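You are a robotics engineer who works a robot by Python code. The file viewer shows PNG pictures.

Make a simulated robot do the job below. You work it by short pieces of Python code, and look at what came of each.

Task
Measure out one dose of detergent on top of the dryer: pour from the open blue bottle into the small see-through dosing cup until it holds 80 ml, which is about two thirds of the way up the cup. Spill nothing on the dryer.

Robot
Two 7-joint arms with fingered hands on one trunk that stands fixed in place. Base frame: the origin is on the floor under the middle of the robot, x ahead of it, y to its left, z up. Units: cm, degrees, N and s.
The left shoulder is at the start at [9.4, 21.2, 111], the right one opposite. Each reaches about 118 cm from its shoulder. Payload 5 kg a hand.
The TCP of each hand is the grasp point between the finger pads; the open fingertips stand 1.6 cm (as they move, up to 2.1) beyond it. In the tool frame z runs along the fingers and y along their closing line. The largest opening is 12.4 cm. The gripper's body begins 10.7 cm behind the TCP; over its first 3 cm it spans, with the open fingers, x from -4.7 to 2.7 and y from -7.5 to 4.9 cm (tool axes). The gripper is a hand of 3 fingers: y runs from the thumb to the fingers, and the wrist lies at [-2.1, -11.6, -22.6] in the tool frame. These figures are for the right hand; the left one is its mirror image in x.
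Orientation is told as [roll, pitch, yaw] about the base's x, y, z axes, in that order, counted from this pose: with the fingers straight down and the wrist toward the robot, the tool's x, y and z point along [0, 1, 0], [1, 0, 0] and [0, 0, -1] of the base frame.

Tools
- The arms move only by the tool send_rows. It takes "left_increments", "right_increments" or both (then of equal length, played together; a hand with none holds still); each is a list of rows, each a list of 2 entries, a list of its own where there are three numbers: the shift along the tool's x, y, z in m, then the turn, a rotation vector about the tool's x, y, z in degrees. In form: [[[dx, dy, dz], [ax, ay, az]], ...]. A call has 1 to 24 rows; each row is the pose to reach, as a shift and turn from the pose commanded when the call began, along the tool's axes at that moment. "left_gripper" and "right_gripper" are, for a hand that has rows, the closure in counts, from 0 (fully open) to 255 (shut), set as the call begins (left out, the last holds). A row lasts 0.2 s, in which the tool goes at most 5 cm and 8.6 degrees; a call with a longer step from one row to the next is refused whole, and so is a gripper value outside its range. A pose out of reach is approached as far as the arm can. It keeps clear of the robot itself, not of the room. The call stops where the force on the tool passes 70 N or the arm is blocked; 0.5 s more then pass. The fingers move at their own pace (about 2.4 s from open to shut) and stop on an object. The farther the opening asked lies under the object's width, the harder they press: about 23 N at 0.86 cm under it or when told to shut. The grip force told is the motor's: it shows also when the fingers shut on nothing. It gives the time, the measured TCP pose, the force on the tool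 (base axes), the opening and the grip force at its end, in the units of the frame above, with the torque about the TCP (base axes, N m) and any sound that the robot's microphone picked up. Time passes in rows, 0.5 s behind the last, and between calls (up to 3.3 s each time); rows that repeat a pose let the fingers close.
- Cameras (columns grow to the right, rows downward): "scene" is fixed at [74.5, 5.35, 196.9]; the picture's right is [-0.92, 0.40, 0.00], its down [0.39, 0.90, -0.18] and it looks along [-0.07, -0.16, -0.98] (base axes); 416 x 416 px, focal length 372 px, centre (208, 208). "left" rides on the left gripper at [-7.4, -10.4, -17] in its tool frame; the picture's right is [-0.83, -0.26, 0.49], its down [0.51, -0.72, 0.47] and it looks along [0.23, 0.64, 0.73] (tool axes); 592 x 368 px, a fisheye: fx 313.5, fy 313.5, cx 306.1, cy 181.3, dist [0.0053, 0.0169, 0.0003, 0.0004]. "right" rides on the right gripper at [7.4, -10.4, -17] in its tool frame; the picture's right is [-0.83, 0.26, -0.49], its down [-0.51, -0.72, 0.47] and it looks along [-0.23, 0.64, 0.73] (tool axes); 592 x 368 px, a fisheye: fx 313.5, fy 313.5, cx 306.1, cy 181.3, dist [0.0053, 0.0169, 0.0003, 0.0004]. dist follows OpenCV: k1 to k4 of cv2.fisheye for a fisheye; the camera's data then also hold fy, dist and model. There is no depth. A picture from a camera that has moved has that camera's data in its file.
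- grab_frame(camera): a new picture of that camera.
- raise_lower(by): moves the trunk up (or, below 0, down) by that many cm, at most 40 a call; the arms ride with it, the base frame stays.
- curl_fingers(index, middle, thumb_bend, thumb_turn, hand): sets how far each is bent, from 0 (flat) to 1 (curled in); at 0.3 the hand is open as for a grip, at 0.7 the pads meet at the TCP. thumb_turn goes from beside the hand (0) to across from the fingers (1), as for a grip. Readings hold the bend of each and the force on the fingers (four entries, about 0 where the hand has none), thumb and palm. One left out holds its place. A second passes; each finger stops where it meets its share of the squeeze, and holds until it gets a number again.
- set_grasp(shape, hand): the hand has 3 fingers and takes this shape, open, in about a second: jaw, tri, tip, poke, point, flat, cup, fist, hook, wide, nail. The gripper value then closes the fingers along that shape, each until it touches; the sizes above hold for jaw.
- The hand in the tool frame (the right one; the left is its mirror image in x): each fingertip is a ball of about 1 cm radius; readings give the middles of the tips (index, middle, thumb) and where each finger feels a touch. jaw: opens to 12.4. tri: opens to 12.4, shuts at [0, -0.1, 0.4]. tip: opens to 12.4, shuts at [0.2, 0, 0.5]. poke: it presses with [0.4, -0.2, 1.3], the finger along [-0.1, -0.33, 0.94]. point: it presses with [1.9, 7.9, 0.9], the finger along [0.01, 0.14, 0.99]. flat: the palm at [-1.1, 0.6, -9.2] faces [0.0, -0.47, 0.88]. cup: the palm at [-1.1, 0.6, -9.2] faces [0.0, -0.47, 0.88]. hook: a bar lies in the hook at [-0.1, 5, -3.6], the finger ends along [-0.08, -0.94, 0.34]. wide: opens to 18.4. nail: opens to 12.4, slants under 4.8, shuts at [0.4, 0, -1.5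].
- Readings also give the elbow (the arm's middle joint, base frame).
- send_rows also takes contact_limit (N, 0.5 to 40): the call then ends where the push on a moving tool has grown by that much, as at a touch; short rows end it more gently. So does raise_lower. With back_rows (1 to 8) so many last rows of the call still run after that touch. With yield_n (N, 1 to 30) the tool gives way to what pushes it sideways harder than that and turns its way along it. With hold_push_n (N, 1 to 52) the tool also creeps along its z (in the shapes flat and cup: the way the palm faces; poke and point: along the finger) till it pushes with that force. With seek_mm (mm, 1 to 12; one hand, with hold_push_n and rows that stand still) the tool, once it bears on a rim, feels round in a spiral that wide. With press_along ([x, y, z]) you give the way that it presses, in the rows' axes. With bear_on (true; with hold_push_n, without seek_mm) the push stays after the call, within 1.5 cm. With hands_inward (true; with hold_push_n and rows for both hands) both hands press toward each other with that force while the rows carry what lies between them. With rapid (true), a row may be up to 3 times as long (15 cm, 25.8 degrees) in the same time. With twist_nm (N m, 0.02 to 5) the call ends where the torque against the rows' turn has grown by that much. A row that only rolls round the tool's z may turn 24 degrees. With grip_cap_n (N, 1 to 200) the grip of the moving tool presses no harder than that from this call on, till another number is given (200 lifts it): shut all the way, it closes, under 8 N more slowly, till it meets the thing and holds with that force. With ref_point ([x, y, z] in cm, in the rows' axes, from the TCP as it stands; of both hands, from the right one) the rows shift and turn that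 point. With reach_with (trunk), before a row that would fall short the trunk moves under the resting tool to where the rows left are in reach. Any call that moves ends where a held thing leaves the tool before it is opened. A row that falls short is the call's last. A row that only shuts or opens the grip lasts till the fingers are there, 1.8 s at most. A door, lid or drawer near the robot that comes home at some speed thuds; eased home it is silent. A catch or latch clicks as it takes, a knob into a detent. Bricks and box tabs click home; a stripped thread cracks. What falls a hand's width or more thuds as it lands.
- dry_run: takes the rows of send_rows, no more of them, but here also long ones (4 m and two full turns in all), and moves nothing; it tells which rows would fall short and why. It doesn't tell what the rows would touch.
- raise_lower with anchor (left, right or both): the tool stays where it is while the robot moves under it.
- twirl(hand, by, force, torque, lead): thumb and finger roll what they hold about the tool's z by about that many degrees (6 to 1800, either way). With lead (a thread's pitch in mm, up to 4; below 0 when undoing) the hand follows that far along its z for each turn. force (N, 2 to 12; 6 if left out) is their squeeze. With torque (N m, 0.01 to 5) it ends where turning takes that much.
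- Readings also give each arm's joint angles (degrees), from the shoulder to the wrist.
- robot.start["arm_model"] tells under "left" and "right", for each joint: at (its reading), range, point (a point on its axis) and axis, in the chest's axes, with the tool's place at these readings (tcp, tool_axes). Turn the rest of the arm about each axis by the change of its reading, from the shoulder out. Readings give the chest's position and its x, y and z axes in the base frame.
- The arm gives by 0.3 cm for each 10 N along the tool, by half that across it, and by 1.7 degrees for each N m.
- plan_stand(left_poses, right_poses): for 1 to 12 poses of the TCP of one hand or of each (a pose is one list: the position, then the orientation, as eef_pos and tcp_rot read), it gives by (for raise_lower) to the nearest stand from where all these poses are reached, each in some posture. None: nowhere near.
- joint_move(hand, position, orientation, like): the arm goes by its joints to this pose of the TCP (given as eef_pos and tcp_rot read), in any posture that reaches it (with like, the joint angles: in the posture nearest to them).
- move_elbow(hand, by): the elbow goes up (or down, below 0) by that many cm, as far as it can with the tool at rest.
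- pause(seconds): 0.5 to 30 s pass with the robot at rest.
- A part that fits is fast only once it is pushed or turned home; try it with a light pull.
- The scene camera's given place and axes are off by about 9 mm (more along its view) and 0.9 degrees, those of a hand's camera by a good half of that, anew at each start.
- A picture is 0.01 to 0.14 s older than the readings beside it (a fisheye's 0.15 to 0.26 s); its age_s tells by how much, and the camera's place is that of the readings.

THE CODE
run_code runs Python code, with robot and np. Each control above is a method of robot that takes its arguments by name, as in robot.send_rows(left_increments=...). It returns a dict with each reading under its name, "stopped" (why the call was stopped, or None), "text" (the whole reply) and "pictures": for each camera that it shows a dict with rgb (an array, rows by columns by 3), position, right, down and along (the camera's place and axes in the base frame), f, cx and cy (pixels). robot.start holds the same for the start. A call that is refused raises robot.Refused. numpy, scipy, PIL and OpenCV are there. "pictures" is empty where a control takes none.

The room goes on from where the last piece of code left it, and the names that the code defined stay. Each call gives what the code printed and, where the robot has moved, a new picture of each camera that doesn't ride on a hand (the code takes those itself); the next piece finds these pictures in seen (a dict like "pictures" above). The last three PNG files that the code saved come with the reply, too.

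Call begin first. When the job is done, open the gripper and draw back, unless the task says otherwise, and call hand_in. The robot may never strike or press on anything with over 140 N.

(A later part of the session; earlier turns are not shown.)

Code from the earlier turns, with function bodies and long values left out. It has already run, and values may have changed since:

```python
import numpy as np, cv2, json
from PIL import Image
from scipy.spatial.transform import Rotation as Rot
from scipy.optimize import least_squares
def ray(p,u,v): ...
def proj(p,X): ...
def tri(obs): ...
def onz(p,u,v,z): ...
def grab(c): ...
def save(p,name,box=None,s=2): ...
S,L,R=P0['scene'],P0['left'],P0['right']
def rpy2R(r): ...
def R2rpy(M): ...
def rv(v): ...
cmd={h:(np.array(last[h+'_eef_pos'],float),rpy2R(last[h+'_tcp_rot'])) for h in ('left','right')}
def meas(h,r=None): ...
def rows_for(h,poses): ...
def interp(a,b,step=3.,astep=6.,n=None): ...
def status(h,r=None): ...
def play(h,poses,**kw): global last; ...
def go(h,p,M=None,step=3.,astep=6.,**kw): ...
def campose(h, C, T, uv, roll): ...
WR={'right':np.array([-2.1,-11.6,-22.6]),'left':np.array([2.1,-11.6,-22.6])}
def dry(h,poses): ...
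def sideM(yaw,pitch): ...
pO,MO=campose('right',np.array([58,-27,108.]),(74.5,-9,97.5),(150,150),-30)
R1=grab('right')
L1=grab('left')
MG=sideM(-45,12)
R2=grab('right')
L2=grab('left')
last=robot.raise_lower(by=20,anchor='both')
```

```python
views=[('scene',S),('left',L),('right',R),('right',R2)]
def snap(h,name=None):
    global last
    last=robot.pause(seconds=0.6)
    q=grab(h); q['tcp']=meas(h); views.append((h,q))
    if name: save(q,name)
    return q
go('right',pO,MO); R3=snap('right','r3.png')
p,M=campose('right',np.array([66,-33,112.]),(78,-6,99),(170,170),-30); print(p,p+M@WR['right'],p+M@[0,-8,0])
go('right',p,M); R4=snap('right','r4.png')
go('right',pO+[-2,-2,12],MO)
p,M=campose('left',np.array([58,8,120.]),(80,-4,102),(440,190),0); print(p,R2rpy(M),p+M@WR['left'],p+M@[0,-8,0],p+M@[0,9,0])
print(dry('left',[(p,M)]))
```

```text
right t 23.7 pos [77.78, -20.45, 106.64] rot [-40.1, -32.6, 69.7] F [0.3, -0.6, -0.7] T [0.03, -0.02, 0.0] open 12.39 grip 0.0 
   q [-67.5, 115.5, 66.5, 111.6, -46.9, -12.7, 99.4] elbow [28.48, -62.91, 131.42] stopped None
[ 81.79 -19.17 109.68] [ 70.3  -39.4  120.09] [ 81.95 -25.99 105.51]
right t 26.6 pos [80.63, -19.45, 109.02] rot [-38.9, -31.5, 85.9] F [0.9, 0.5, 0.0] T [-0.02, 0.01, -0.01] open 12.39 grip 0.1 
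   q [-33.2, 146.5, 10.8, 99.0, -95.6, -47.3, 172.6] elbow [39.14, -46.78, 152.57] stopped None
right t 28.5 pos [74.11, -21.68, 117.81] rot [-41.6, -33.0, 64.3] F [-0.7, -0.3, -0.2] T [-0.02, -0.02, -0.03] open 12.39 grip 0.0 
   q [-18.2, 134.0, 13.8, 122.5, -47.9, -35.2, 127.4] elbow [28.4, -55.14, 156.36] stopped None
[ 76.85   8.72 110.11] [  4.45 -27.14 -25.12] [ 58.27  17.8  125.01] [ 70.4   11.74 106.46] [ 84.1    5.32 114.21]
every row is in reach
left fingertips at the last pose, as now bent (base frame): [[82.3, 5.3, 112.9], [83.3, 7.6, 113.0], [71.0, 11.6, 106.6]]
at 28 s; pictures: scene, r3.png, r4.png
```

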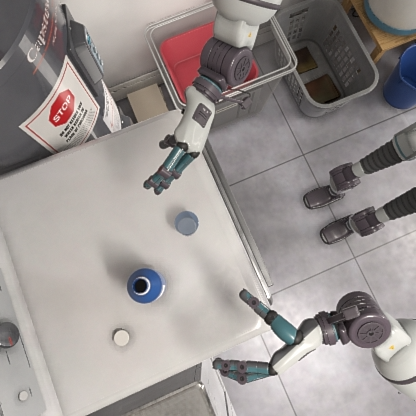

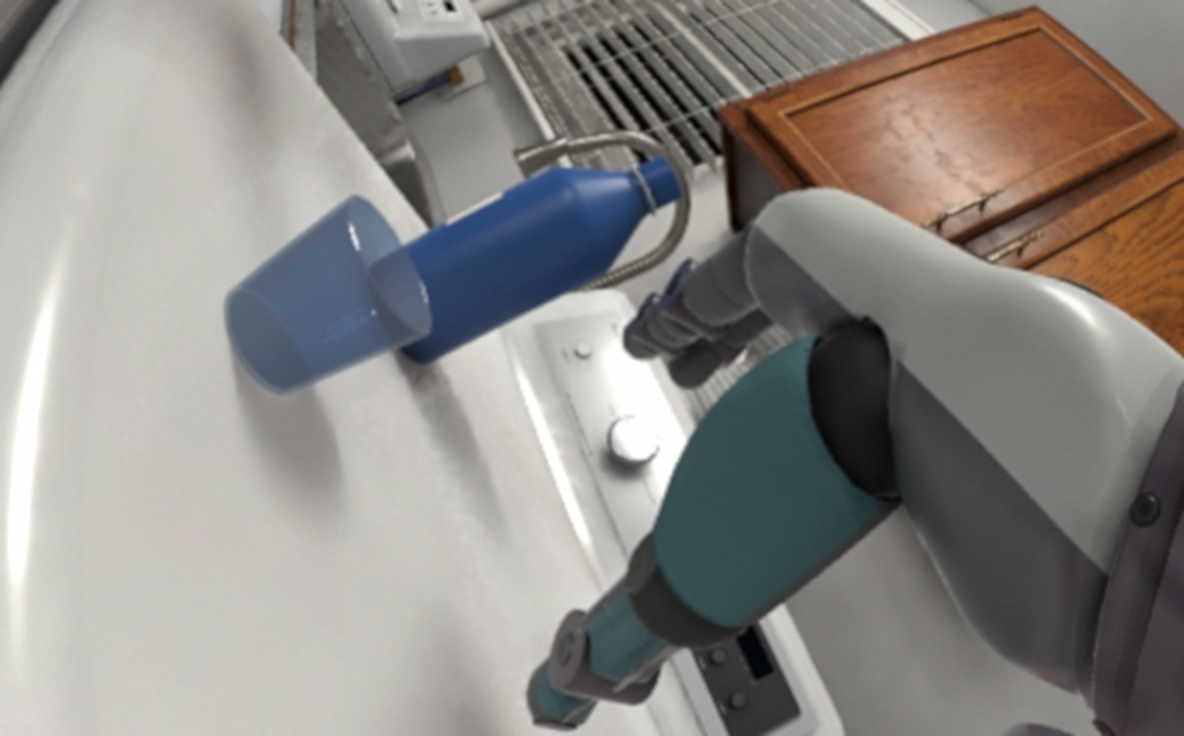

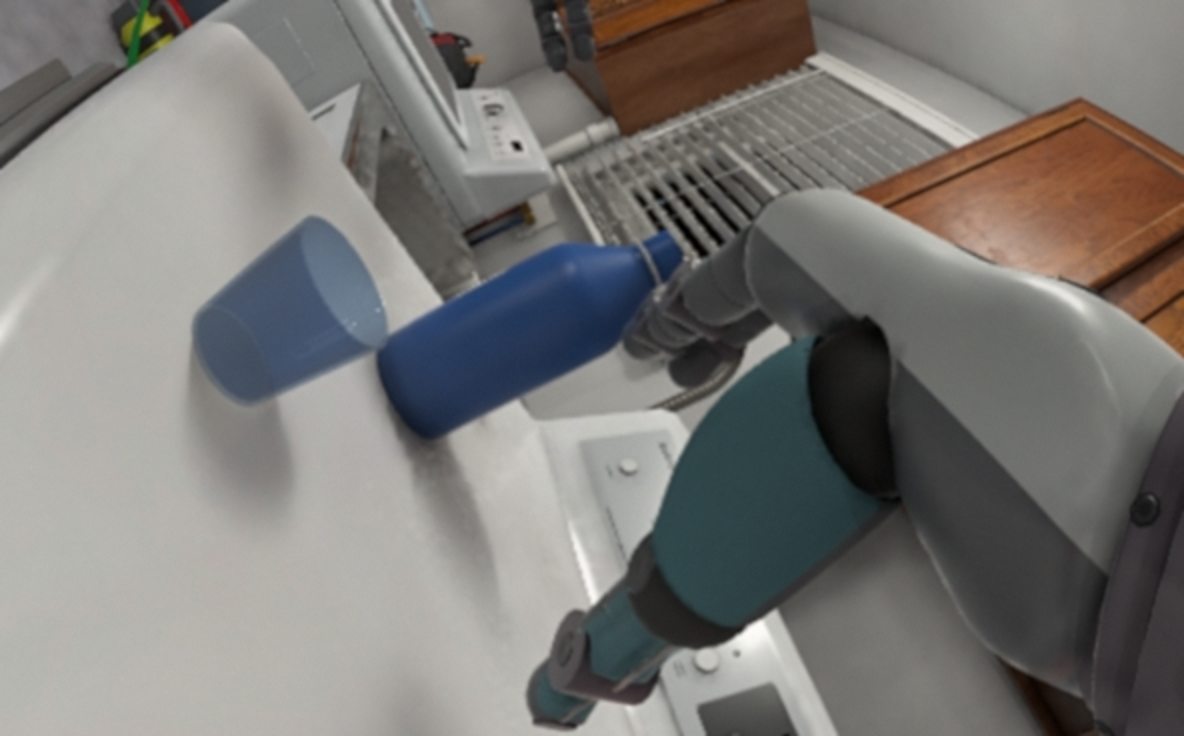

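```python
print(last['text'][-600:])
cmd['right']=meas('right')
def dev(h):
    p,M=meas(h); return p-cmd[h][0], np.degrees(Rot.from_matrix(M@cmd[h][1].T).as_rotvec())
def play(h,poses,**kw):
    global last
    for i in range(0,len(poses),24):
        ch=poses[i:i+24]
        r=robot.send_rows(**{h+'_increments':rows_for(h,ch)},**kw); last=r
        extra=[l for l in r['text'].split('\n') if not l.startswith(('left_','right_','clock','chest','trunk travel'))]
        if extra: print('  >>',extra)
        if r['stopped']:
            cmd[h]=meas(h); print('STOPPED',r['stopped']); return r
        cmd[h]=(ch[-1][0].copy(),ch[-1][1].copy())
        dp,dw=dev(h)
        if np.linalg.norm(dp)>0.7 or np.linalg.norm(dw)>2.5: print('  DEVIATION',dp,dw)
    return r
last=robot.move_elbow(hand='right',by=-35); status('right')
cmd['right']=meas('right')
go('left',p+[0,2,3],M); L3=snap('left','l3.png')
```

```text
ght_ft_torque: [-0.02, -0.02, -0.03]
right_opening: 12.39
right_grip_force: 0.0
right_shape: jaw
right_bend: [0.3, 0.3, 0.3, 0.97]
right_finger forces: [0.0, 0.1, 0.1, 0.0, 0.0, 0.0]
right_fingertips: [[0.83, 7.09, 0.3], [-1.52, 7.23, 0.52], [0.06, -7.2, 0.25]]
right_joint angles: [-18.2, 134.0, 13.8, 122.5, -47.9, -35.2, 127.4]
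right_elbow: [28.4, -55.14, 156.36]
right joints allow a turn about the tool's z of: [130.0, -30.0]
trunk travel left (down, up): [-50.0, 6.3]
chest position: [2.8, 0.03, 132.03]
chest axes: [[0.9433, -0.0002, -0.3319], [0.0002, 1.0, -0.0002], [0.3319, 0.0001, 0.9433]]
right t 31.4 pos [74.42, -21.57, 117.78] rot [-41.7, -33.2, 64.3] F [0.3, 0.6, -0.4] T [-0.04, -0.03, 0.01] open 12.41 grip 0.0 
   q [-65.9, 108.4, 78.5, 122.6, 7.4, -19.5, 48.4] elbow [23.31, -65.42, 131.95] stopped None
  >> ["left joints allow a turn about the tool's z of: [220.0, -120.0]"]
left t 35.1 pos [76.76, 10.83, 113.1] rot [4.5, -27.1, -25.4] F [-0.3, -0.4, 0.6] T [0.04, -0.01, -0.01] open 12.36 grip 0.1 
   q [93.7, 53.5, -74.9, 118.3, 32.9, -51.7, 53.0] elbow [35.15, 57.58, 123.65] stopped None
at 36 s; pictures: scene, l3.png
```

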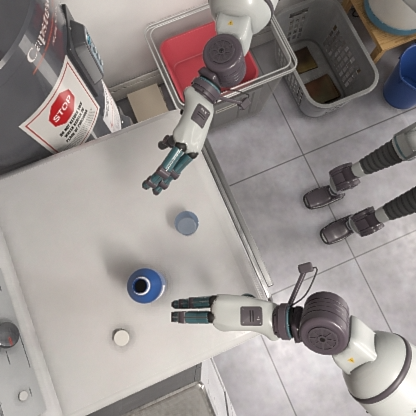

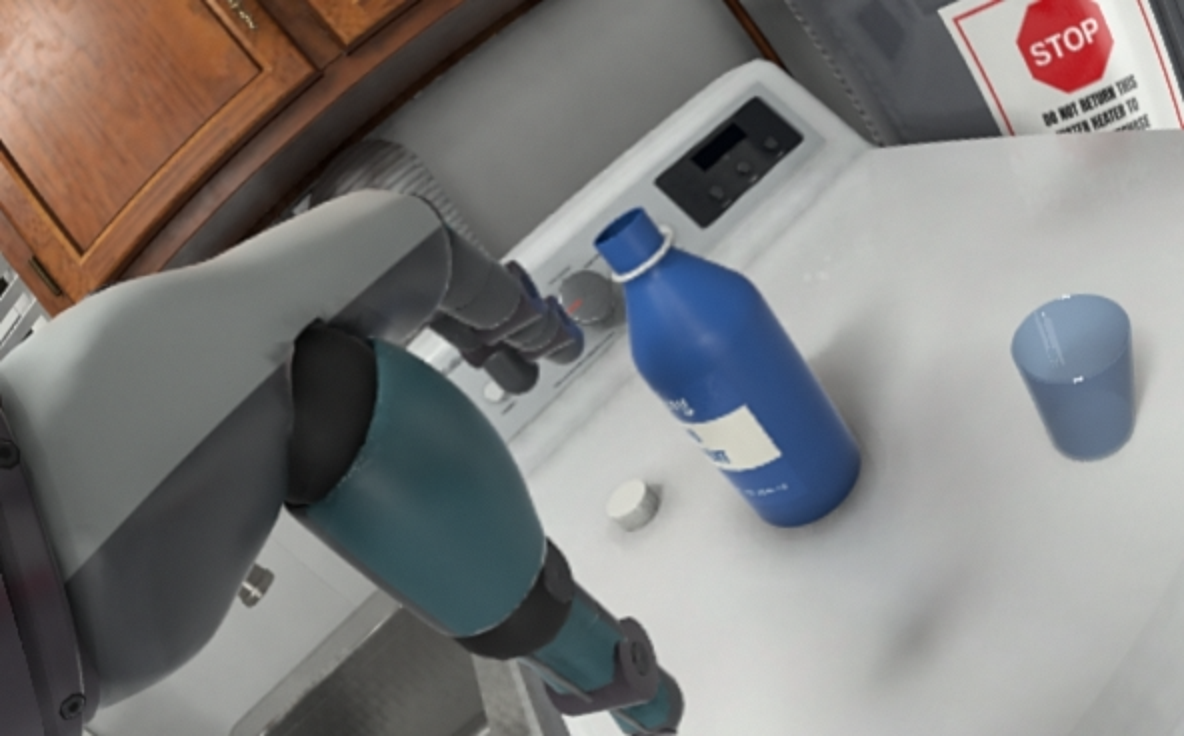

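```python
from scipy.spatial import ConvexHull
from scipy import ndimage as ndi
def blue(rgb):
    f=rgb.astype(float); return (f[...,2]-f[...,0])/(f.sum(-1)/3+25)
def ring(c,r,n=72,M=np.eye(3)):
    a=np.linspace(0,2*np.pi,n,endpoint=False); return np.array(c)+(np.stack([r*np.cos(a),r*np.sin(a),0*a],1))@M.T
def hull_sd(pts,q):
    E=ConvexHull(pts).equations; return (q@E[:,:2].T+E[:,2]).max(1)
def corr(q,c):
    q=dict(q); A=np.stack([q['right'],q['down'],q['along']],1)
    u,s,vt=np.linalg.svd(A); A=u@vt
    q['position']=q['position']+A@c[:3]; A=A@rv(c[3:]); q['right'],q['down'],q['along']=A.T; return q
def edge_pts(q,outl,w=5):
    # subpixel edges along normals of the model outline (N x 2 points, normals)
    B=ndi.gaussian_filter(blue(q['rgb']),0.5); out=[]
    t=np.arange(-w,w+.01,0.25)
    for P,n in outl:
        xs=P[0]+n[0]*t; ys=P[1]+n[1]*t
        if xs.min()<1 or ys.min()<1 or xs.max()>B.shape[1]-2 or ys.max()>B.shape[0]-2: continue
        v=ndi.map_coordinates(B,[ys,xs],order=1)
        Rr=ndi.map_coordinates(q['rgb'][...,0].astype(float),[ys,xs],order=1)
        if v[:4].mean()<0.12 or abs(v[-4:].mean())>0.08: continue
        g=np.gradient(ndi.gaussian_filter1d(Rr,2)); i=np.argmax(g)
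        if g[i]<1.2 or i<3 or i>len(t)-4: continue
        out.append(P+n*t[i])
    return np.array(out).reshape(-1,2)
def outline(pts,ds=2.):
    H=ConvexHull(pts); V=pts[H.vertices]; V=np.vstack([V,V[:1]]); s=np.r_[0,np.cumsum(np.linalg.norm(np.diff(V,axis=0),axis=1))]
    o=[]
    for x in np.arange(0,s[-1],ds):
        i=min(np.searchsorted(s,x,'right')-1,len(V)-2); d=(V[i+1]-V[i])/(s[i+1]-s[i]); o.append((V[i]+d*(x-s[i]),np.array([d[1],-d[0]])))
    return o
names='cx cy z0 ch crb crt bx by br bsh bnh bnr bh brb'.split()
x0=np.array([74.5,-9.1,94,7,2.3,3.1,88.4,1.5,4,15,19.5,1.7,22.4,3.6])
def parts(x):
    cx,cy,z0,ch,crb,crt,bx,by,br,bsh,bnh,bnr,bh,brb=x[:14]
    return [np.vstack([ring((cx,cy,z0),crb),ring((cx,cy,z0+ch),crt)]),
            np.vstack([ring((bx,by,z0),brb),ring((bx,by,z0+0.6),br),ring((bx,by,z0+bsh),br),ring((bx,by,z0+bnh),bnr)]),
            np.vstack([ring((bx,by,z0+bnh),bnr),ring((bx,by,z0+bh),bnr)])]
ci={'scene':14,'left':20,'right':26}
x=np.r_[x0,np.zeros(18)]
for it,w in enumerate((8,6,4,4)):
    obs=[]
    for h,q in views:
        qc=corr(q,x[ci[h]:ci[h]+6]); pr=[proj(qc,P) for P in parts(x)]
        for k in range(3):
            ol=[o for o in outline(pr[k]) if all(hull_sd(pr[j],o[0][None])[0]>2 for j in range(3) if j!=k)]
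            e=edge_pts(q,ol,w if h!='scene' else min(w,5))
            if len(e): obs.append((h,q,k,e))
    def res(x):
        Ps=parts(x); r=[hull_sd(proj(corr(q,x[ci[h]:ci[h]+6]),Ps[k]),e)*0.5 for h,q,k,e in obs]
        return np.concatenate(r+[x[14:20]/0.5,x[20:]/0.3])
    s=least_squares(res,x,loss='soft_l1',f_scale=0.5,diff_step=None,x_scale=1); x=s.x
    print(it,len(s.fun),np.median(abs(s.fun))*2,dict(zip(names,x.round(2))),x[14:].reshape(3,6))
XF=x.copy()
tiles=[]
for h,q in views:
    qc=corr(q,x[ci[h]:ci[h]+6]); pr=[proj(qc,P) for P in parts(x)]
    im=cv2.resize(q['rgb'],None,fx=3,fy=3,interpolation=cv2.INTER_CUBIC)
    for P in pr:
        for u in P[::2]: cv2.circle(im,(int(u[0]*3+1),int(u[1]*3+1)),1,(255,0,0),-1)
    A=np.vstack(pr)*3; c=((A.min(0)+A.max(0))/2).astype(int)
    tiles.append(np.array(Image.fromarray(im).crop((c[0]-400,c[1]-250,c[0]+400,c[1]+250))))
Image.fromarray(np.vstack([np.hstack(tiles[1:3]),np.hstack(tiles[3:5]),np.hstack(tiles[5:7])])).save('fit.png')
```

```text
0 1354 0.4126633344121018 {'cx': np.float64(73.59), 'cy': np.float64(-9.92), 'z0': np.float64(95.47), 'ch': np.float64(6.29), 'crb': np.float64(2.34), 'crt': np.float64(3.0), 'bx': np.float64(88.18), 'by': np.float64(0.28), 'br': np.float64(3.82), 'bsh': np.float64(14.12), 'bnh': np.float64(17.77), 'bnr': np.float64(1.55), 'bh': np.float64(20.47), 'brb': np.float64(3.35)} [[-0.02 -0.63  1.47  0.28  0.25  0.89]
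 [ 0.82  0.16  0.93  0.24  1.3   0.04]
 [-0.75 -0.77  0.08 -2.06  0.45  1.1 ]]
1 1641 0.38886174222588465 {'cx': np.float64(73.54), 'cy': np.float64(-9.89), 'z0': np.float64(95.42), 'ch': np.float64(6.26), 'crb': np.float64(2.33), 'crt': np.float64(2.98), 'bx': np.float64(88.13), 'by': np.float64(0.2), 'br': np.float64(3.8), 'bsh': np.float64(13.94), 'bnh': np.float64(17.78), 'bnr': np.float64(1.52), 'bh': np.float64(20.36), 'brb': np.float64(3.28)} [[-0.41 -0.71  0.62  0.39  0.76  0.85]
 [ 1.05  0.34  1.08  0.39  1.27 -0.02]
 [-1.02 -0.82  0.13 -2.26  0.59  1.2 ]]
2 1640 0.3350258133882562 {'cx': np.float64(73.58), 'cy': np.float64(-9.91), 'z0': np.float64(95.4), 'ch': np.float64(6.25), 'crb': np.float64(2.34), 'crt': np.float64(2.98), 'bx': np.float64(88.15), 'by': np.float64(0.19), 'br': np.float64(3.8), 'bsh': np.float64(13.95), 'bnh': np.float64(17.83), 'bnr': np.float64(1.52), 'bh': np.float64(20.35), 'brb': np.float64(3.09)} [[-0.45 -0.37  0.03  0.74  0.81  0.6 ]
 [ 1.03  0.38  1.13  0.48  1.31 -0.01]
 [-1.05 -0.74  0.13 -2.16  0.67  1.19]]
3 1644 0.2894219891810934 {'cx': np.float64(73.58), 'cy': np.float64(-9.91), 'z0': np.float64(95.39), 'ch': np.float64(6.25), 'crb': np.float64(2.34), 'crt': np.float64(2.98), 'bx': np.float64(88.15), 'by': np.float64(0.18), 'br': np.float64(3.8), 'bsh': np.float64(13.96), 'bnh': np.float64(17.84), 'bnr': np.float64(1.52), 'bh': np.float64(20.36), 'brb': np.float64(3.07)} [[-0.41 -0.38 -0.02  0.76  0.78  0.5 ]
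 [ 1.04  0.39  1.14  0.49  1.31 -0.01]
 [-1.07 -0.73  0.11 -2.16  0.69  1.19]]
at 36 s; pictures: fit.png
```

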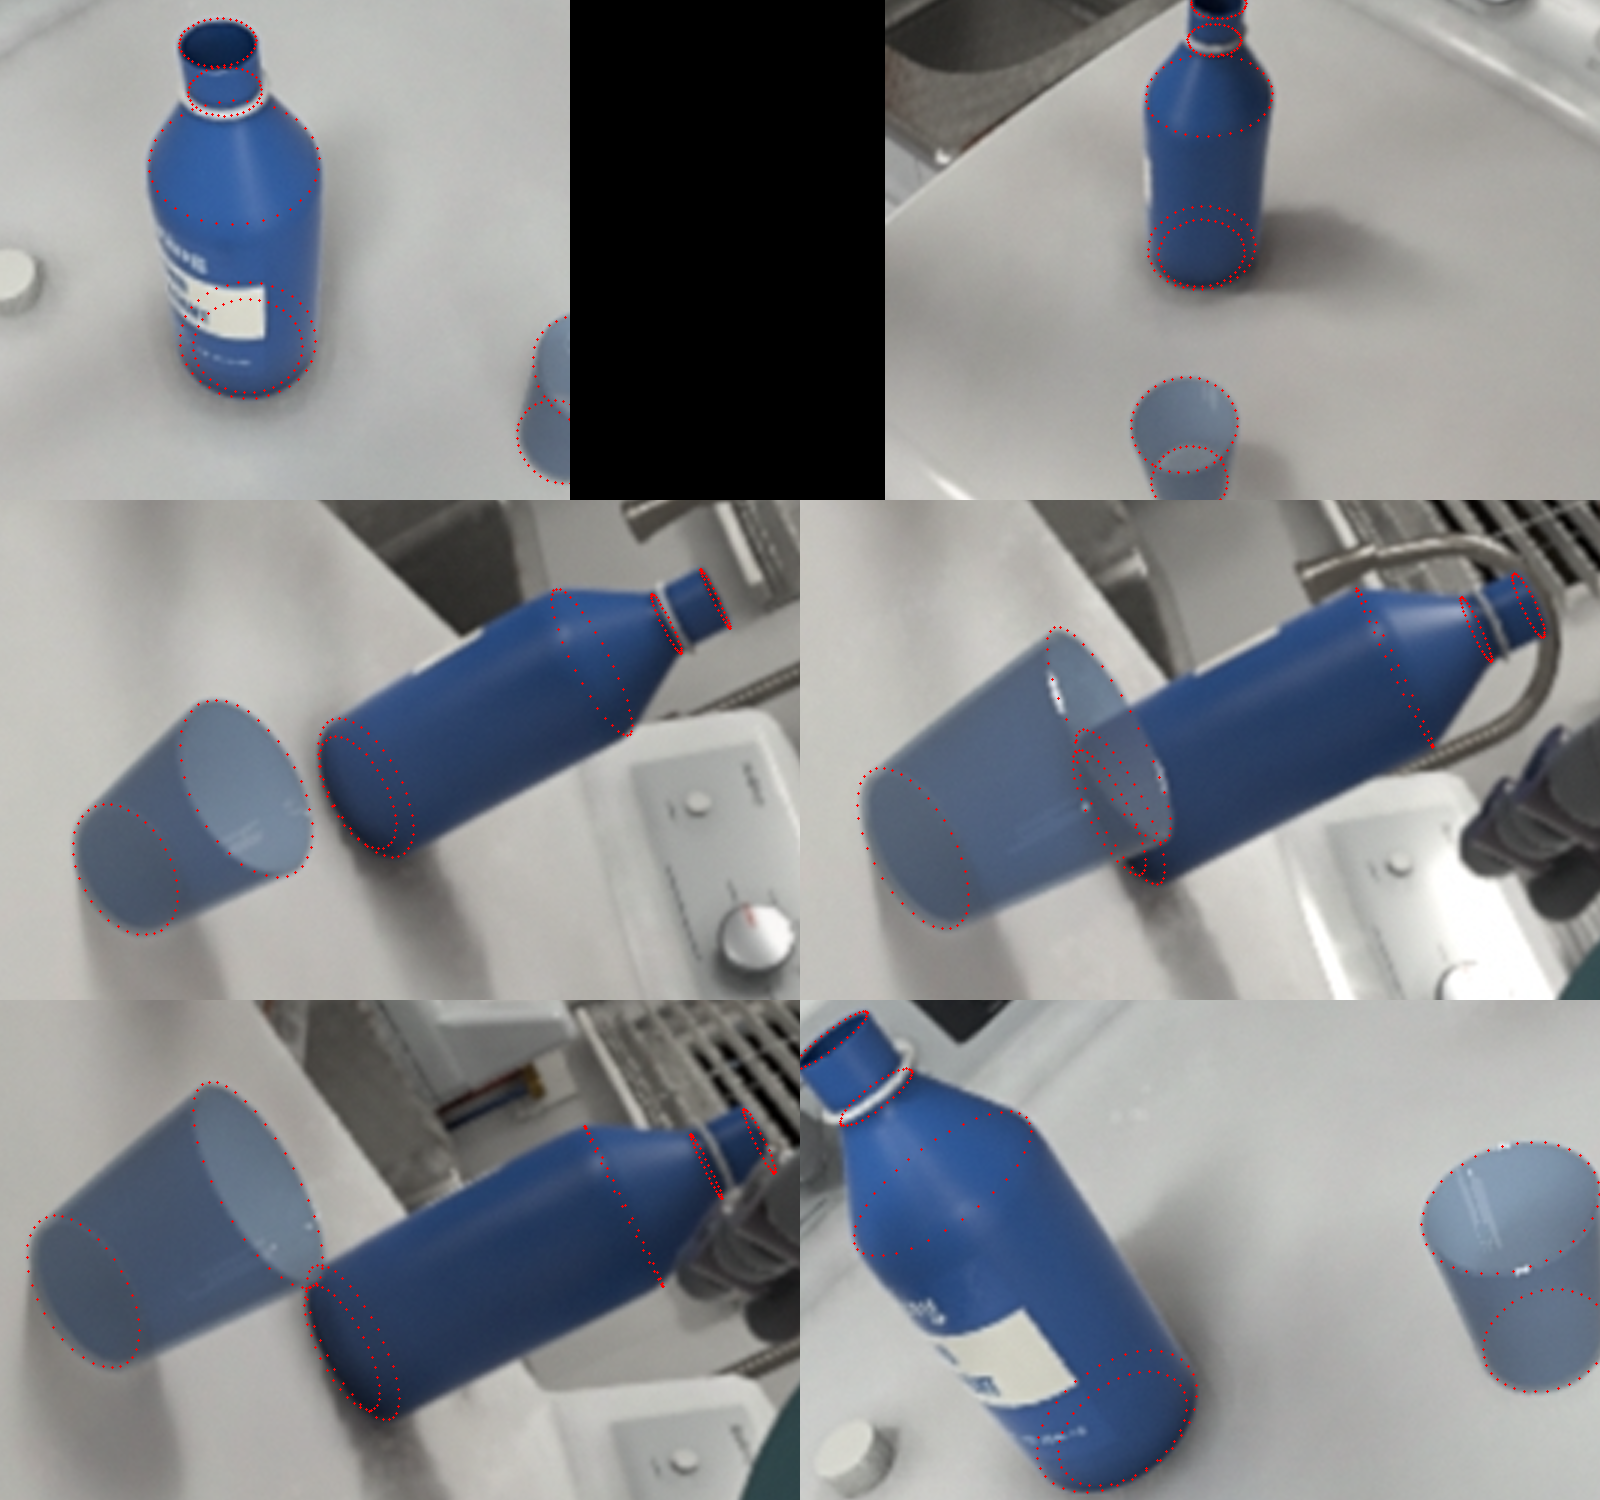

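```python
def handmask(h):
    m=np.full((368,592),255,np.uint8)
    poly=np.array([[0,170],[100,115],[185,85],[230,95],[300,150],[300,200],[275,215],[300,280],[350,330],[350,368],[270,368],[200,320],[145,270],[60,368],[0,368]])
    if h=='right': poly=np.c_[606-poly[:,0],poly[:,1]]
    cv2.fillPoly(m,[poly.astype(np.int32)],0); return m
sift=cv2.SIFT_create(3000,contrastThreshold=0.015)
def feats(h,q):
    g=cv2.resize(cv2.cvtColor(q['rgb'],cv2.COLOR_RGB2GRAY),None,fx=2,fy=2,interpolation=cv2.INTER_CUBIC)
    m=None if h=='scene' else cv2.resize(handmask(h),None,fx=2,fy=2)
    k,d=sift.detectAndCompute(g,m); return (np.array([a.pt for a in k])-0.5)/2,d
def camdirs(q,uv):
    qq=dict(q); qq.update(right=np.array([1.,0,0]),down=np.array([0,1.,0]),along=np.array([0,0,1.]))
    return np.array([ray(qq,*u)[1] for u in uv]).reshape(-1,3)
def axes(q): return np.stack([q['right'],q['down'],q['along']],1)
def epi(qa,qb,da,db):
    a=da@axes(qa).T; b=db@axes(qb).T; t=qb['position']-qa['position']; t=t/np.linalg.norm(t)
    na=np.cross(t,a); nb=np.cross(t,b)
    return (na*b).sum(1)/np.sqrt((na**2).sum(1)+(nb**2).sum(1))*313
views.append(('left',L2))
def allmatches():
    F=[feats(h,q) for h,q in views]; bf=cv2.BFMatcher(); ms=[]
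    for i in range(len(views)):
        for j in range(i+1,len(views)):
            if np.linalg.norm(views[i][1]['position']-views[j][1]['position'])<2: continue
            m=[a for a,b in bf.knnMatch(F[i][1],F[j][1],k=2) if a.distance<0.7*b.distance]
            if len(m)<6: continue
            da=camdirs(views[i][1],F[i][0][[a.queryIdx for a in m]]); db=camdirs(views[j][1],F[j][0][[a.trainIdx for a in m]])
            e=epi(views[i][1],views[j][1],da,db); ok=abs(e-np.median(e))<5
            if ok.sum()>=6 and abs(np.median(e))<12: ms.append((i,j,da[ok],db[ok])); print(i,j,ok.sum(),np.median(e[ok]).round(2),e[ok].std().round(2))
    return ms
ms=allmatches()
def fit(obs,ms,xinit):
    nv=len(views); x=np.r_[xinit[:32],np.zeros(6*nv)]
    rob=lambda r,c:np.sign(r)*np.sqrt(2*c*c*np.log1p(r*r/(2*c*c))*1.0)
    vid={id(q):i for i,(h,q) in enumerate(views)}
    def res(x):
        Q=[corr(q,x[ci[h]:ci[h]+6]+x[32+6*i:38+6*i]) for i,(h,q) in enumerate(views)]
        Ps=parts(x); r=[rob(hull_sd(proj(Q[vid[id(q)]],Ps[k]),e),0.5)*0.7 for h,q,k,e in obs]
        r+=[rob(epi(Q[i],Q[j],da,db),0.5)*1.0 for i,j,da,db in ms]
        return np.concatenate(r+[x[14:20]/0.55,x[20:32]/0.32,x[32:]/np.tile([.06,.06,.06,.1,.1,.1],nv)])
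    s=least_squares(res,x,max_nfev=30); x=s.x; C=np.linalg.inv(s.jac.T@s.jac)
    print({n:(float(a.round(2)),float(b.round(2))) for n,a,b in zip(names,x,np.sqrt(np.diag(C)))}); print(x[14:32].reshape(3,6)); print(x[32:].reshape(-1,6)); print(s.cost)
    return x
XF=fit(obs,ms,np.r_[XF[:14],np.zeros(18)])
```

```text
0 2 10 7.38 2.47
1 2 7 -1.71 1.41
1 3 9 -1.87 1.52
1 7 27 1.5 0.83
3 4 94 -0.24 0.65
3 5 40 -0.06 2.01
3 7 10 -0.41 0.47
4 5 63 0.0 1.1
6 7 41 1.83 1.05
{'cx': (73.94, 0.1), 'cy': (-9.8, 0.1), 'z0': (95.93, 0.12), 'ch': (6.35, 0.04), 'crb': (2.43, 0.02), 'crt': (3.04, 0.02), 'bx': (88.5, 0.11), 'by': (0.83, 0.1), 'br': (3.87, 0.02), 'bsh': (14.26, 0.09), 'bnh': (18.19, 0.12), 'bnr': (1.55, 0.02), 'bh': (20.8, 0.08), 'brb': (3.0, 0.11)}
[[-0.06 -0.34  0.03  0.37  0.13  0.11]
 [ 0.39 -0.01  0.26  0.03  0.33 -0.37]
 [ 0.12 -0.23  0.06 -0.71 -0.01  1.16]]
[[-0.   -0.    0.    0.01  0.    0.  ]
 [ 0.02  0.   -0.06 -0.02  0.21  0.04]
 [-0.02  0.02 -0.03 -0.01 -0.1  -0.09]
 [ 0.11 -0.    0.07  0.07  0.11  0.02]
 [-0.03 -0.08  0.02 -0.09 -0.15 -0.01]
 [-0.06  0.06 -0.06 -0.03  0.14  0.19]
 [ 0.03  0.    0.05  0.01  0.02 -0.08]
 [-0.04 -0.01  0.02  0.01 -0.19  0.01]]
172.3702818883779
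at 36 s; pictures: none, as the robot has not moved
```

```python
p,M=cmd['left']
go('left',p+[0,0,-9]); L4=snap('left','l4.png')
r=go('left',cmd['left'][0]+[0,0,-6],step=0.3,contact_limit=2.5)
pm,Mm=meas('left'); print('thumb',pm+Mm@np.array(r['left_fingertips'][2]), r['left_finger forces'])
go('left',cmd['left'][0]+[0,0,8])
```

```text
>> ["left joints allow a turn about the tool's z of: [40.0, -90.0]"]
left t 36.7 pos [76.98, 10.97, 103.98] rot [4.4, -27.0, -25.3] F [-0.1, -0.4, 0.8] T [0.03, 0.05, 0.0] open 12.36 grip 0.0 
   q [85.8, 53.0, -77.0, 115.8, 22.1, -46.5, 57.5] elbow [34.14, 57.3, 119.53] stopped None
  >> ["left joints allow a turn about the tool's z of: [40.0, -90.0]", "stopped in row 15 (left hand): the force on the tool changed by as much as was asked; the commanded pose now lies on the row's line, as far along as the tool got"]
STOPPED stopped in row 15 (left hand): the force on the tool changed by as much as was asked; the commanded pose now lies on the row's line, as far along as the tool got
left t 40.9 pos [76.84, 10.77, 100.1] rot [4.3, -27.0, -25.2] F [0.3, -0.9, 0.6] T [0.01, 0.04, 0.02] open 12.36 grip 0.1 
   q [82.5, 52.3, -77.5, 114.7, 17.4, -45.1, 59.6] elbow [33.78, 56.89, 117.46] stopped stopped in row 15 (left hand): the force on the tool changed by as much as was asked; the commanded pose now lies on the row's line, as far along as the tool got
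thumb [71.19 13.47 96.65] [0.0, 0.0, 0.1, 0.1, 0.3, 0.0]
  >> ["left joints allow a turn about the tool's z of: [40.0, -120.0]"]
left t 41.9 pos [76.65, 10.92, 108.11] rot [4.4, -27.1, -25.3] F [0.5, -0.4, -0.1] T [-0.02, -0.02, -0.01] open 12.36 grip 0.1 
   q [89.3, 53.6, -76.1, 117.5, 27.0, -49.0, 55.5] elbow [34.43, 57.68, 121.47] stopped None
at 42 s; pictures: scene, l4.png
```

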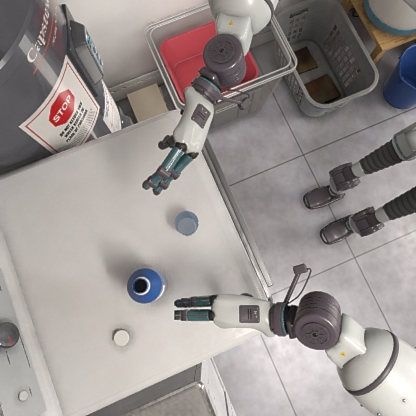

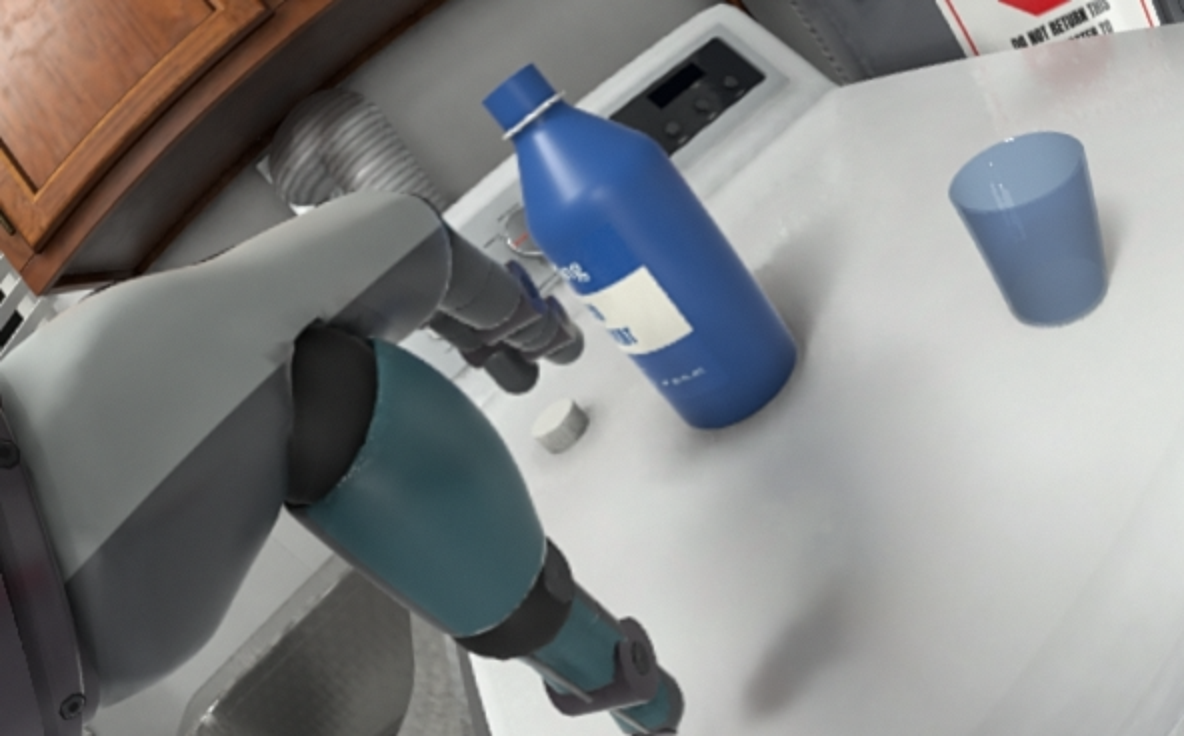

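```python
Z0=95.65
MG=sideM(-50,14)
go('left',[74,14,114],cmd['left'][1])
go('left',[77,14,113],MG)
r=play('left',[cmd['left']]*6,left_gripper=97); print(r['left_fingertips'],r['left_opening'],r['left_bend'])
L5=snap('left','l5.png'); R5=snap('right','r5.png')
S5=grab('scene'); save(S5,'s5.png',(110,240,370,400),5)
```

```text
>> ["left joints allow a turn about the tool's z of: [220.0, -120.0]"]
left t 43.0 pos [73.91, 14.17, 114.23] rot [4.4, -27.1, -25.3] F [1.1, -0.3, -0.3] T [-0.01, 0.0, 0.0] open 12.36 grip 0.0 
   q [94.4, 59.3, -74.5, 122.8, 35.2, -50.8, 52.7] elbow [31.54, 60.33, 124.76] stopped None
  >> ["left joints allow a turn about the tool's z of: [340.0, -110.0]"]
left t 46.5 pos [76.9, 14.1, 113.03] rot [-76.2, -0.1, 39.9] F [0.3, -0.1, -0.7] T [0.02, -0.02, -0.02] open 12.36 grip 0.1 
   q [54.4, 50.8, -43.0, 122.0, 2.3, -48.5, 139.8] elbow [25.69, 56.89, 106.35] stopped None
  >> ["left joints allow a turn about the tool's z of: [340.0, -110.0]"]
[[-0.78, 4.84, 0.43], [1.52, 4.83, 0.48], [0.04, -4.93, 0.39]] 7.74 [0.45, 0.45, 0.45, 0.99]
at 50 s; pictures: scene, l5.png, r5.png, s5.png
```

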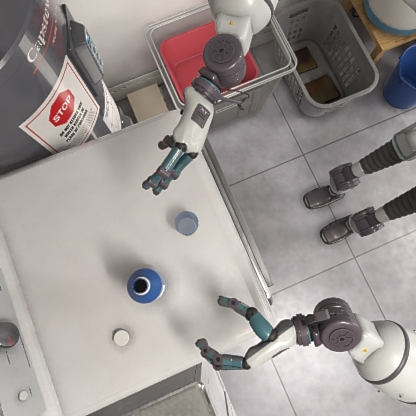

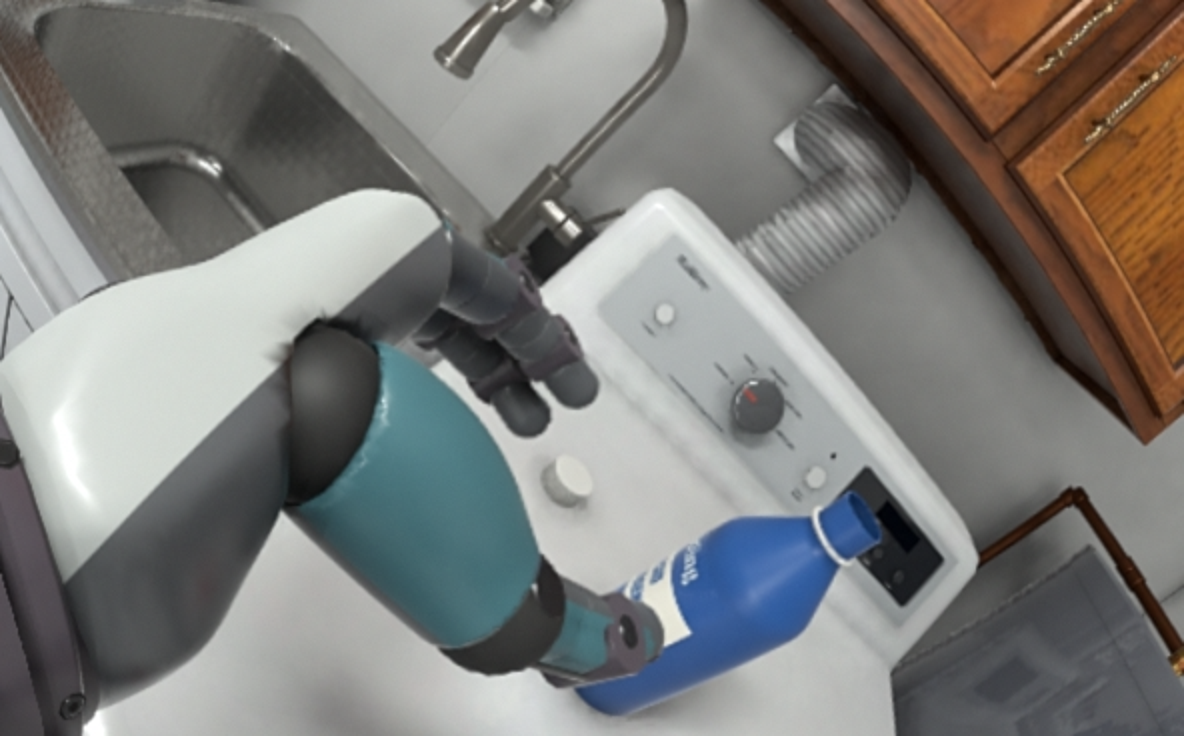

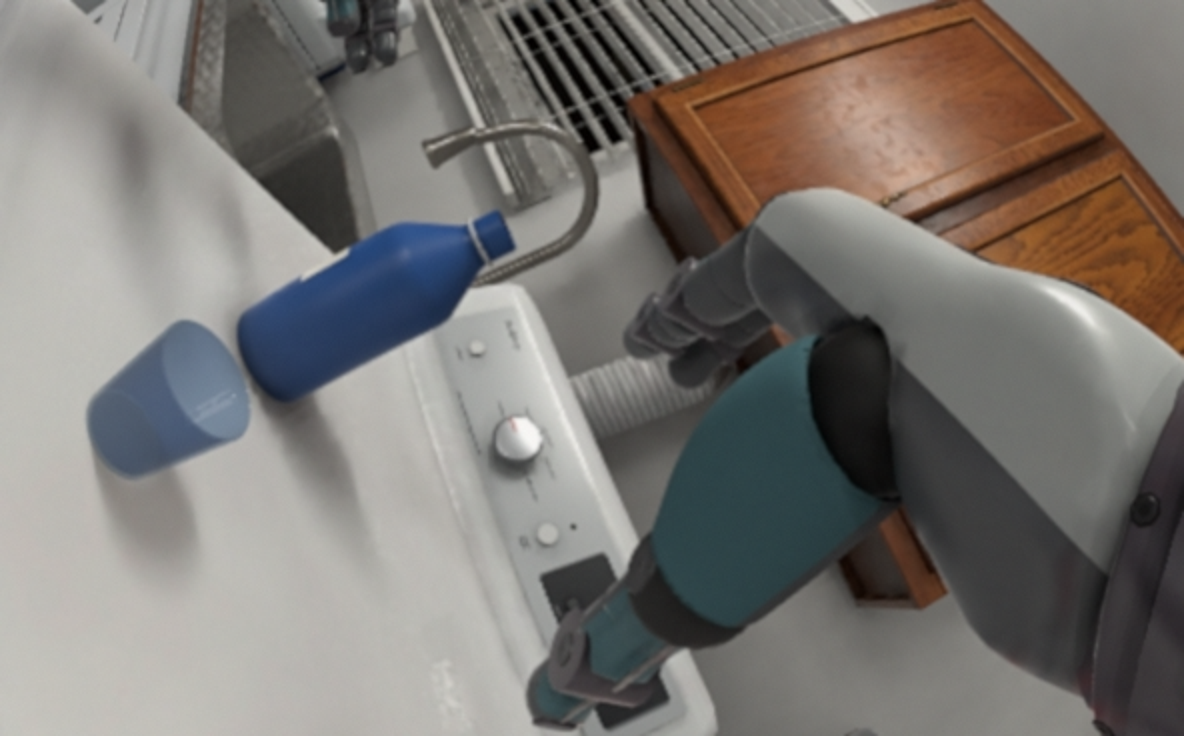

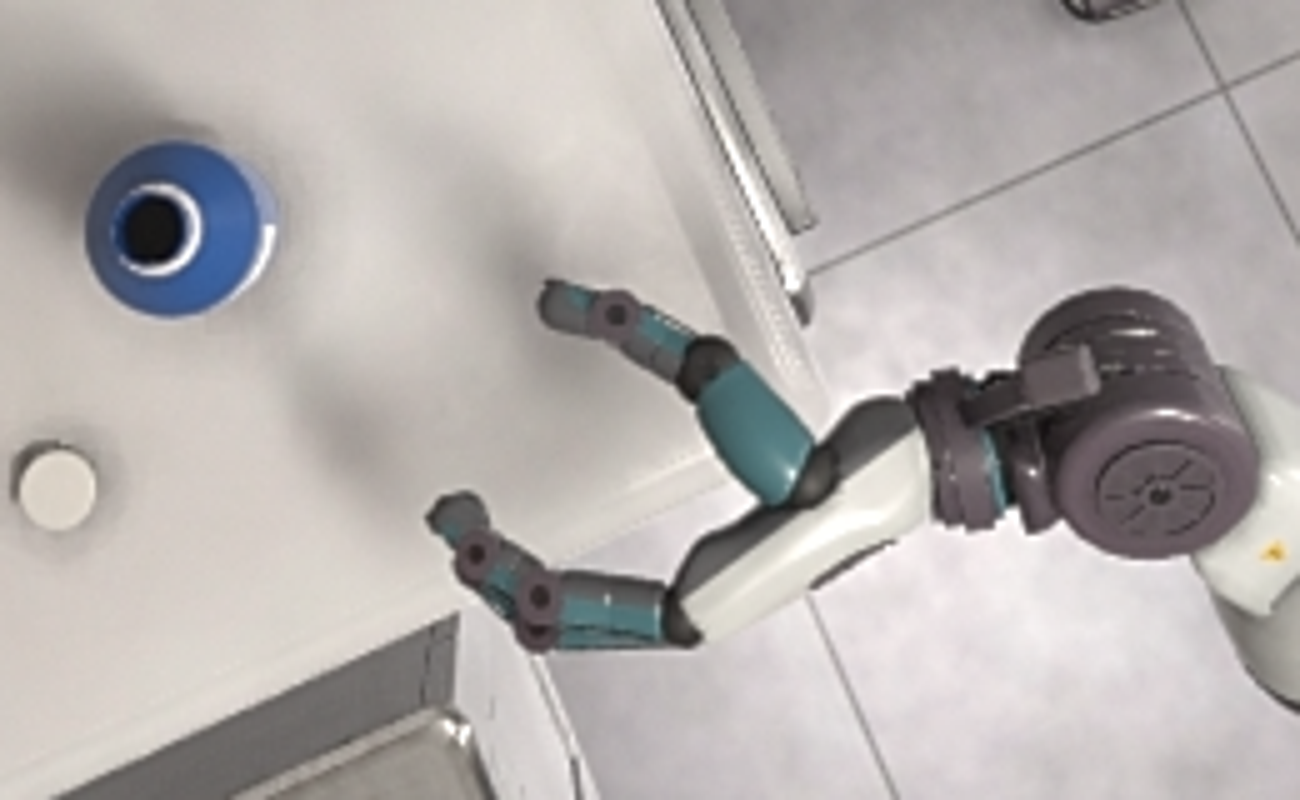

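```python
r=play('left',[cmd['left']]*6,left_gripper=0)
last=robot.pause(seconds=30); F0=np.array(last['left_mean force']); print('baseline',F0)
def getobs(x,w=4):
    obs=[]
    for h,q in views:
        qc=corr(q,x[ci[h]:ci[h]+6]); pr=[proj(qc,P) for P in parts(x)]
        for k in range(3):
            ol=[o for o in outline(pr[k]) if all(hull_sd(pr[j],o[0][None])[0]>2 for j in range(3) if j!=k)]
            if h!='scene':
                hm=handmask(h); ol=[o for o in ol if 0<=o[0][0]<591 and 0<=o[0][1]<367 and hm[int(o[0][1]),int(o[0][0])]]
            e=edge_pts(q,ol,w)
            if len(e): obs.append((h,q,k,e))
    return obs
obs=getobs(XF,5); ms=allmatches()
def fit(obs,ms,xinit):
    nv=len(views); x=np.r_[xinit[:32],np.zeros(6*nv)]
    rob=lambda r,c:np.sign(r)*np.sqrt(2*c*c*np.log1p(r*r/(2*c*c))*1.0)
    vid={id(q):i for i,(h,q) in enumerate(views)}
    def res(x):
        Q=[corr(q,x[ci[h]:ci[h]+6]+x[32+6*i:38+6*i]) for i,(h,q) in enumerate(views)]
        Ps=parts(x); r=[rob(hull_sd(proj(Q[vid[id(q)]],Ps[k]),e),0.5)*0.7 for h,q,k,e in obs]
        r+=[rob(epi(Q[i],Q[j],da,db),0.5)*1.0 for i,j,da,db in ms]
        return np.concatenate(r+[[(x[2]-Z0)/0.12],x[14:20]/0.55,x[20:32]/0.32,x[32:]/np.tile([.07,.07,.07,.13,.13,.13],nv)])
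    s=least_squares(res,x,max_nfev=25); x=s.x; C=np.linalg.inv(s.jac.T@s.jac)
    print({n:(float(a.round(2)),float(b.round(2))) for n,a,b in zip(names,x,np.sqrt(np.diag(C)))}); print(x[14:32].reshape(3,6)); print(s.cost)
    return x
XF=fit(obs,ms,XF)
```

```text
>> ["left joints allow a turn about the tool's z of: [340.0, -110.0]"]
baseline [0.03 0.   0.04]
0 2 10 7.38 2.47
1 2 7 -1.71 1.41
1 3 9 -1.87 1.52
1 7 27 1.5 0.83
1 9 31 2.67 0.83
3 4 94 -0.24 0.65
3 5 40 -0.06 2.01
3 7 10 -0.41 0.47
3 9 12 0.05 0.43
3 10 259 0.15 0.65
4 5 63 0.0 1.1
4 10 66 -0.32 1.13
5 10 14 0.19 0.94
6 7 41 1.83 1.05
6 8 71 -0.39 0.82
6 9 57 2.46 1.18
6 10 7 -1.41 1.65
7 8 21 0.73 0.79
7 9 389 1.72 0.77
8 9 25 0.04 0.92
9 10 12 0.2 1.18
{'cx': (73.97, 0.1), 'cy': (-9.8, 0.08), 'z0': (95.84, 0.08), 'ch': (6.36, 0.03), 'crb': (2.43, 0.02), 'crt': (3.05, 0.01), 'bx': (88.56, 0.11), 'by': (0.8, 0.07), 'br': (3.89, 0.01), 'bsh': (14.24, 0.07), 'bnh': (18.29, 0.09), 'bnr': (1.55, 0.02), 'bh': (20.83, 0.07), 'brb': (3.05, 0.08)}
[[-0.1  -0.36  0.21  0.33  0.09  0.12]
 [ 0.57 -0.14  0.36 -0.03  0.15 -0.29]
 [ 0.05 -0.26  0.02 -0.82  0.05  1.18]]
312.8821592814169
at 83 s; pictures: scene
```

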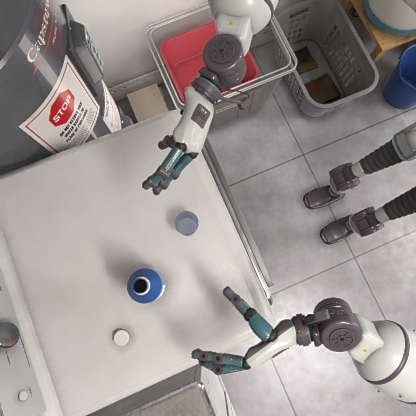

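```python
last=robot.move_elbow(hand='left',by=6); status('left'); print(dev('left'))
B=np.array([88.5,0.8,95.7])
pG=B+[0,0,7.6]+MG[:,2]*2.8
zh=MG[:,2]*[1,1,0]; zh/=np.linalg.norm(zh)
print(pG)
go('left',pG-zh*10+[0,0,3],MG,step=2)
go('left',pG-zh*9,MG,step=0.5,contact_limit=6)
L6=snap('left','l6.png'); R6=snap('right','r6.png')
S6=grab('scene'); save(S6,'s6.png',(110,240,370,400),5)
```

```text
left t 83.6 pos [76.86, 14.05, 113.03] rot [-76.2, -0.1, 40.0] F [-0.8, -0.4, 0.7] T [-0.03, -0.06, -0.03] open 11.93 grip 0.0 
   q [63.7, 55.5, -55.1, 122.2, -1.0, -48.7, 150.2] elbow [27.34, 58.93, 111.52] stopped None
(array([-0.14,  0.05,  0.03]), array([-0.09, -0.21, -0.  ]))
[ 90.25  -1.28 102.62]
  >> ["left joints allow a turn about the tool's z of: [50.0, -130.0]"]
left t 85.4 pos [83.75, 6.51, 105.44] rot [-76.3, -0.3, 39.8] F [-0.1, 0.5, 0.3] T [0.0, 0.0, 0.03] open 11.94 grip 0.1 
   q [63.7, 41.4, -58.7, 107.9, -9.7, -46.0, 150.5] elbow [32.83, 50.53, 105.24] stopped None
  >> ["left joints allow a turn about the tool's z of: [40.0, -130.0]"]
left t 87.4 pos [84.34, 5.8, 102.49] rot [-76.1, -0.2, 39.9] F [-0.1, -0.7, -0.5] T [0.0, -0.03, 0.02] open 11.94 grip 0.0 
   q [59.3, 38.3, -55.3, 104.9, -12.3, -43.7, 148.5] elbow [31.98, 48.69, 102.49] stopped None
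at 89 s; pictures: scene, l6.png, r6.png, s6.png
```

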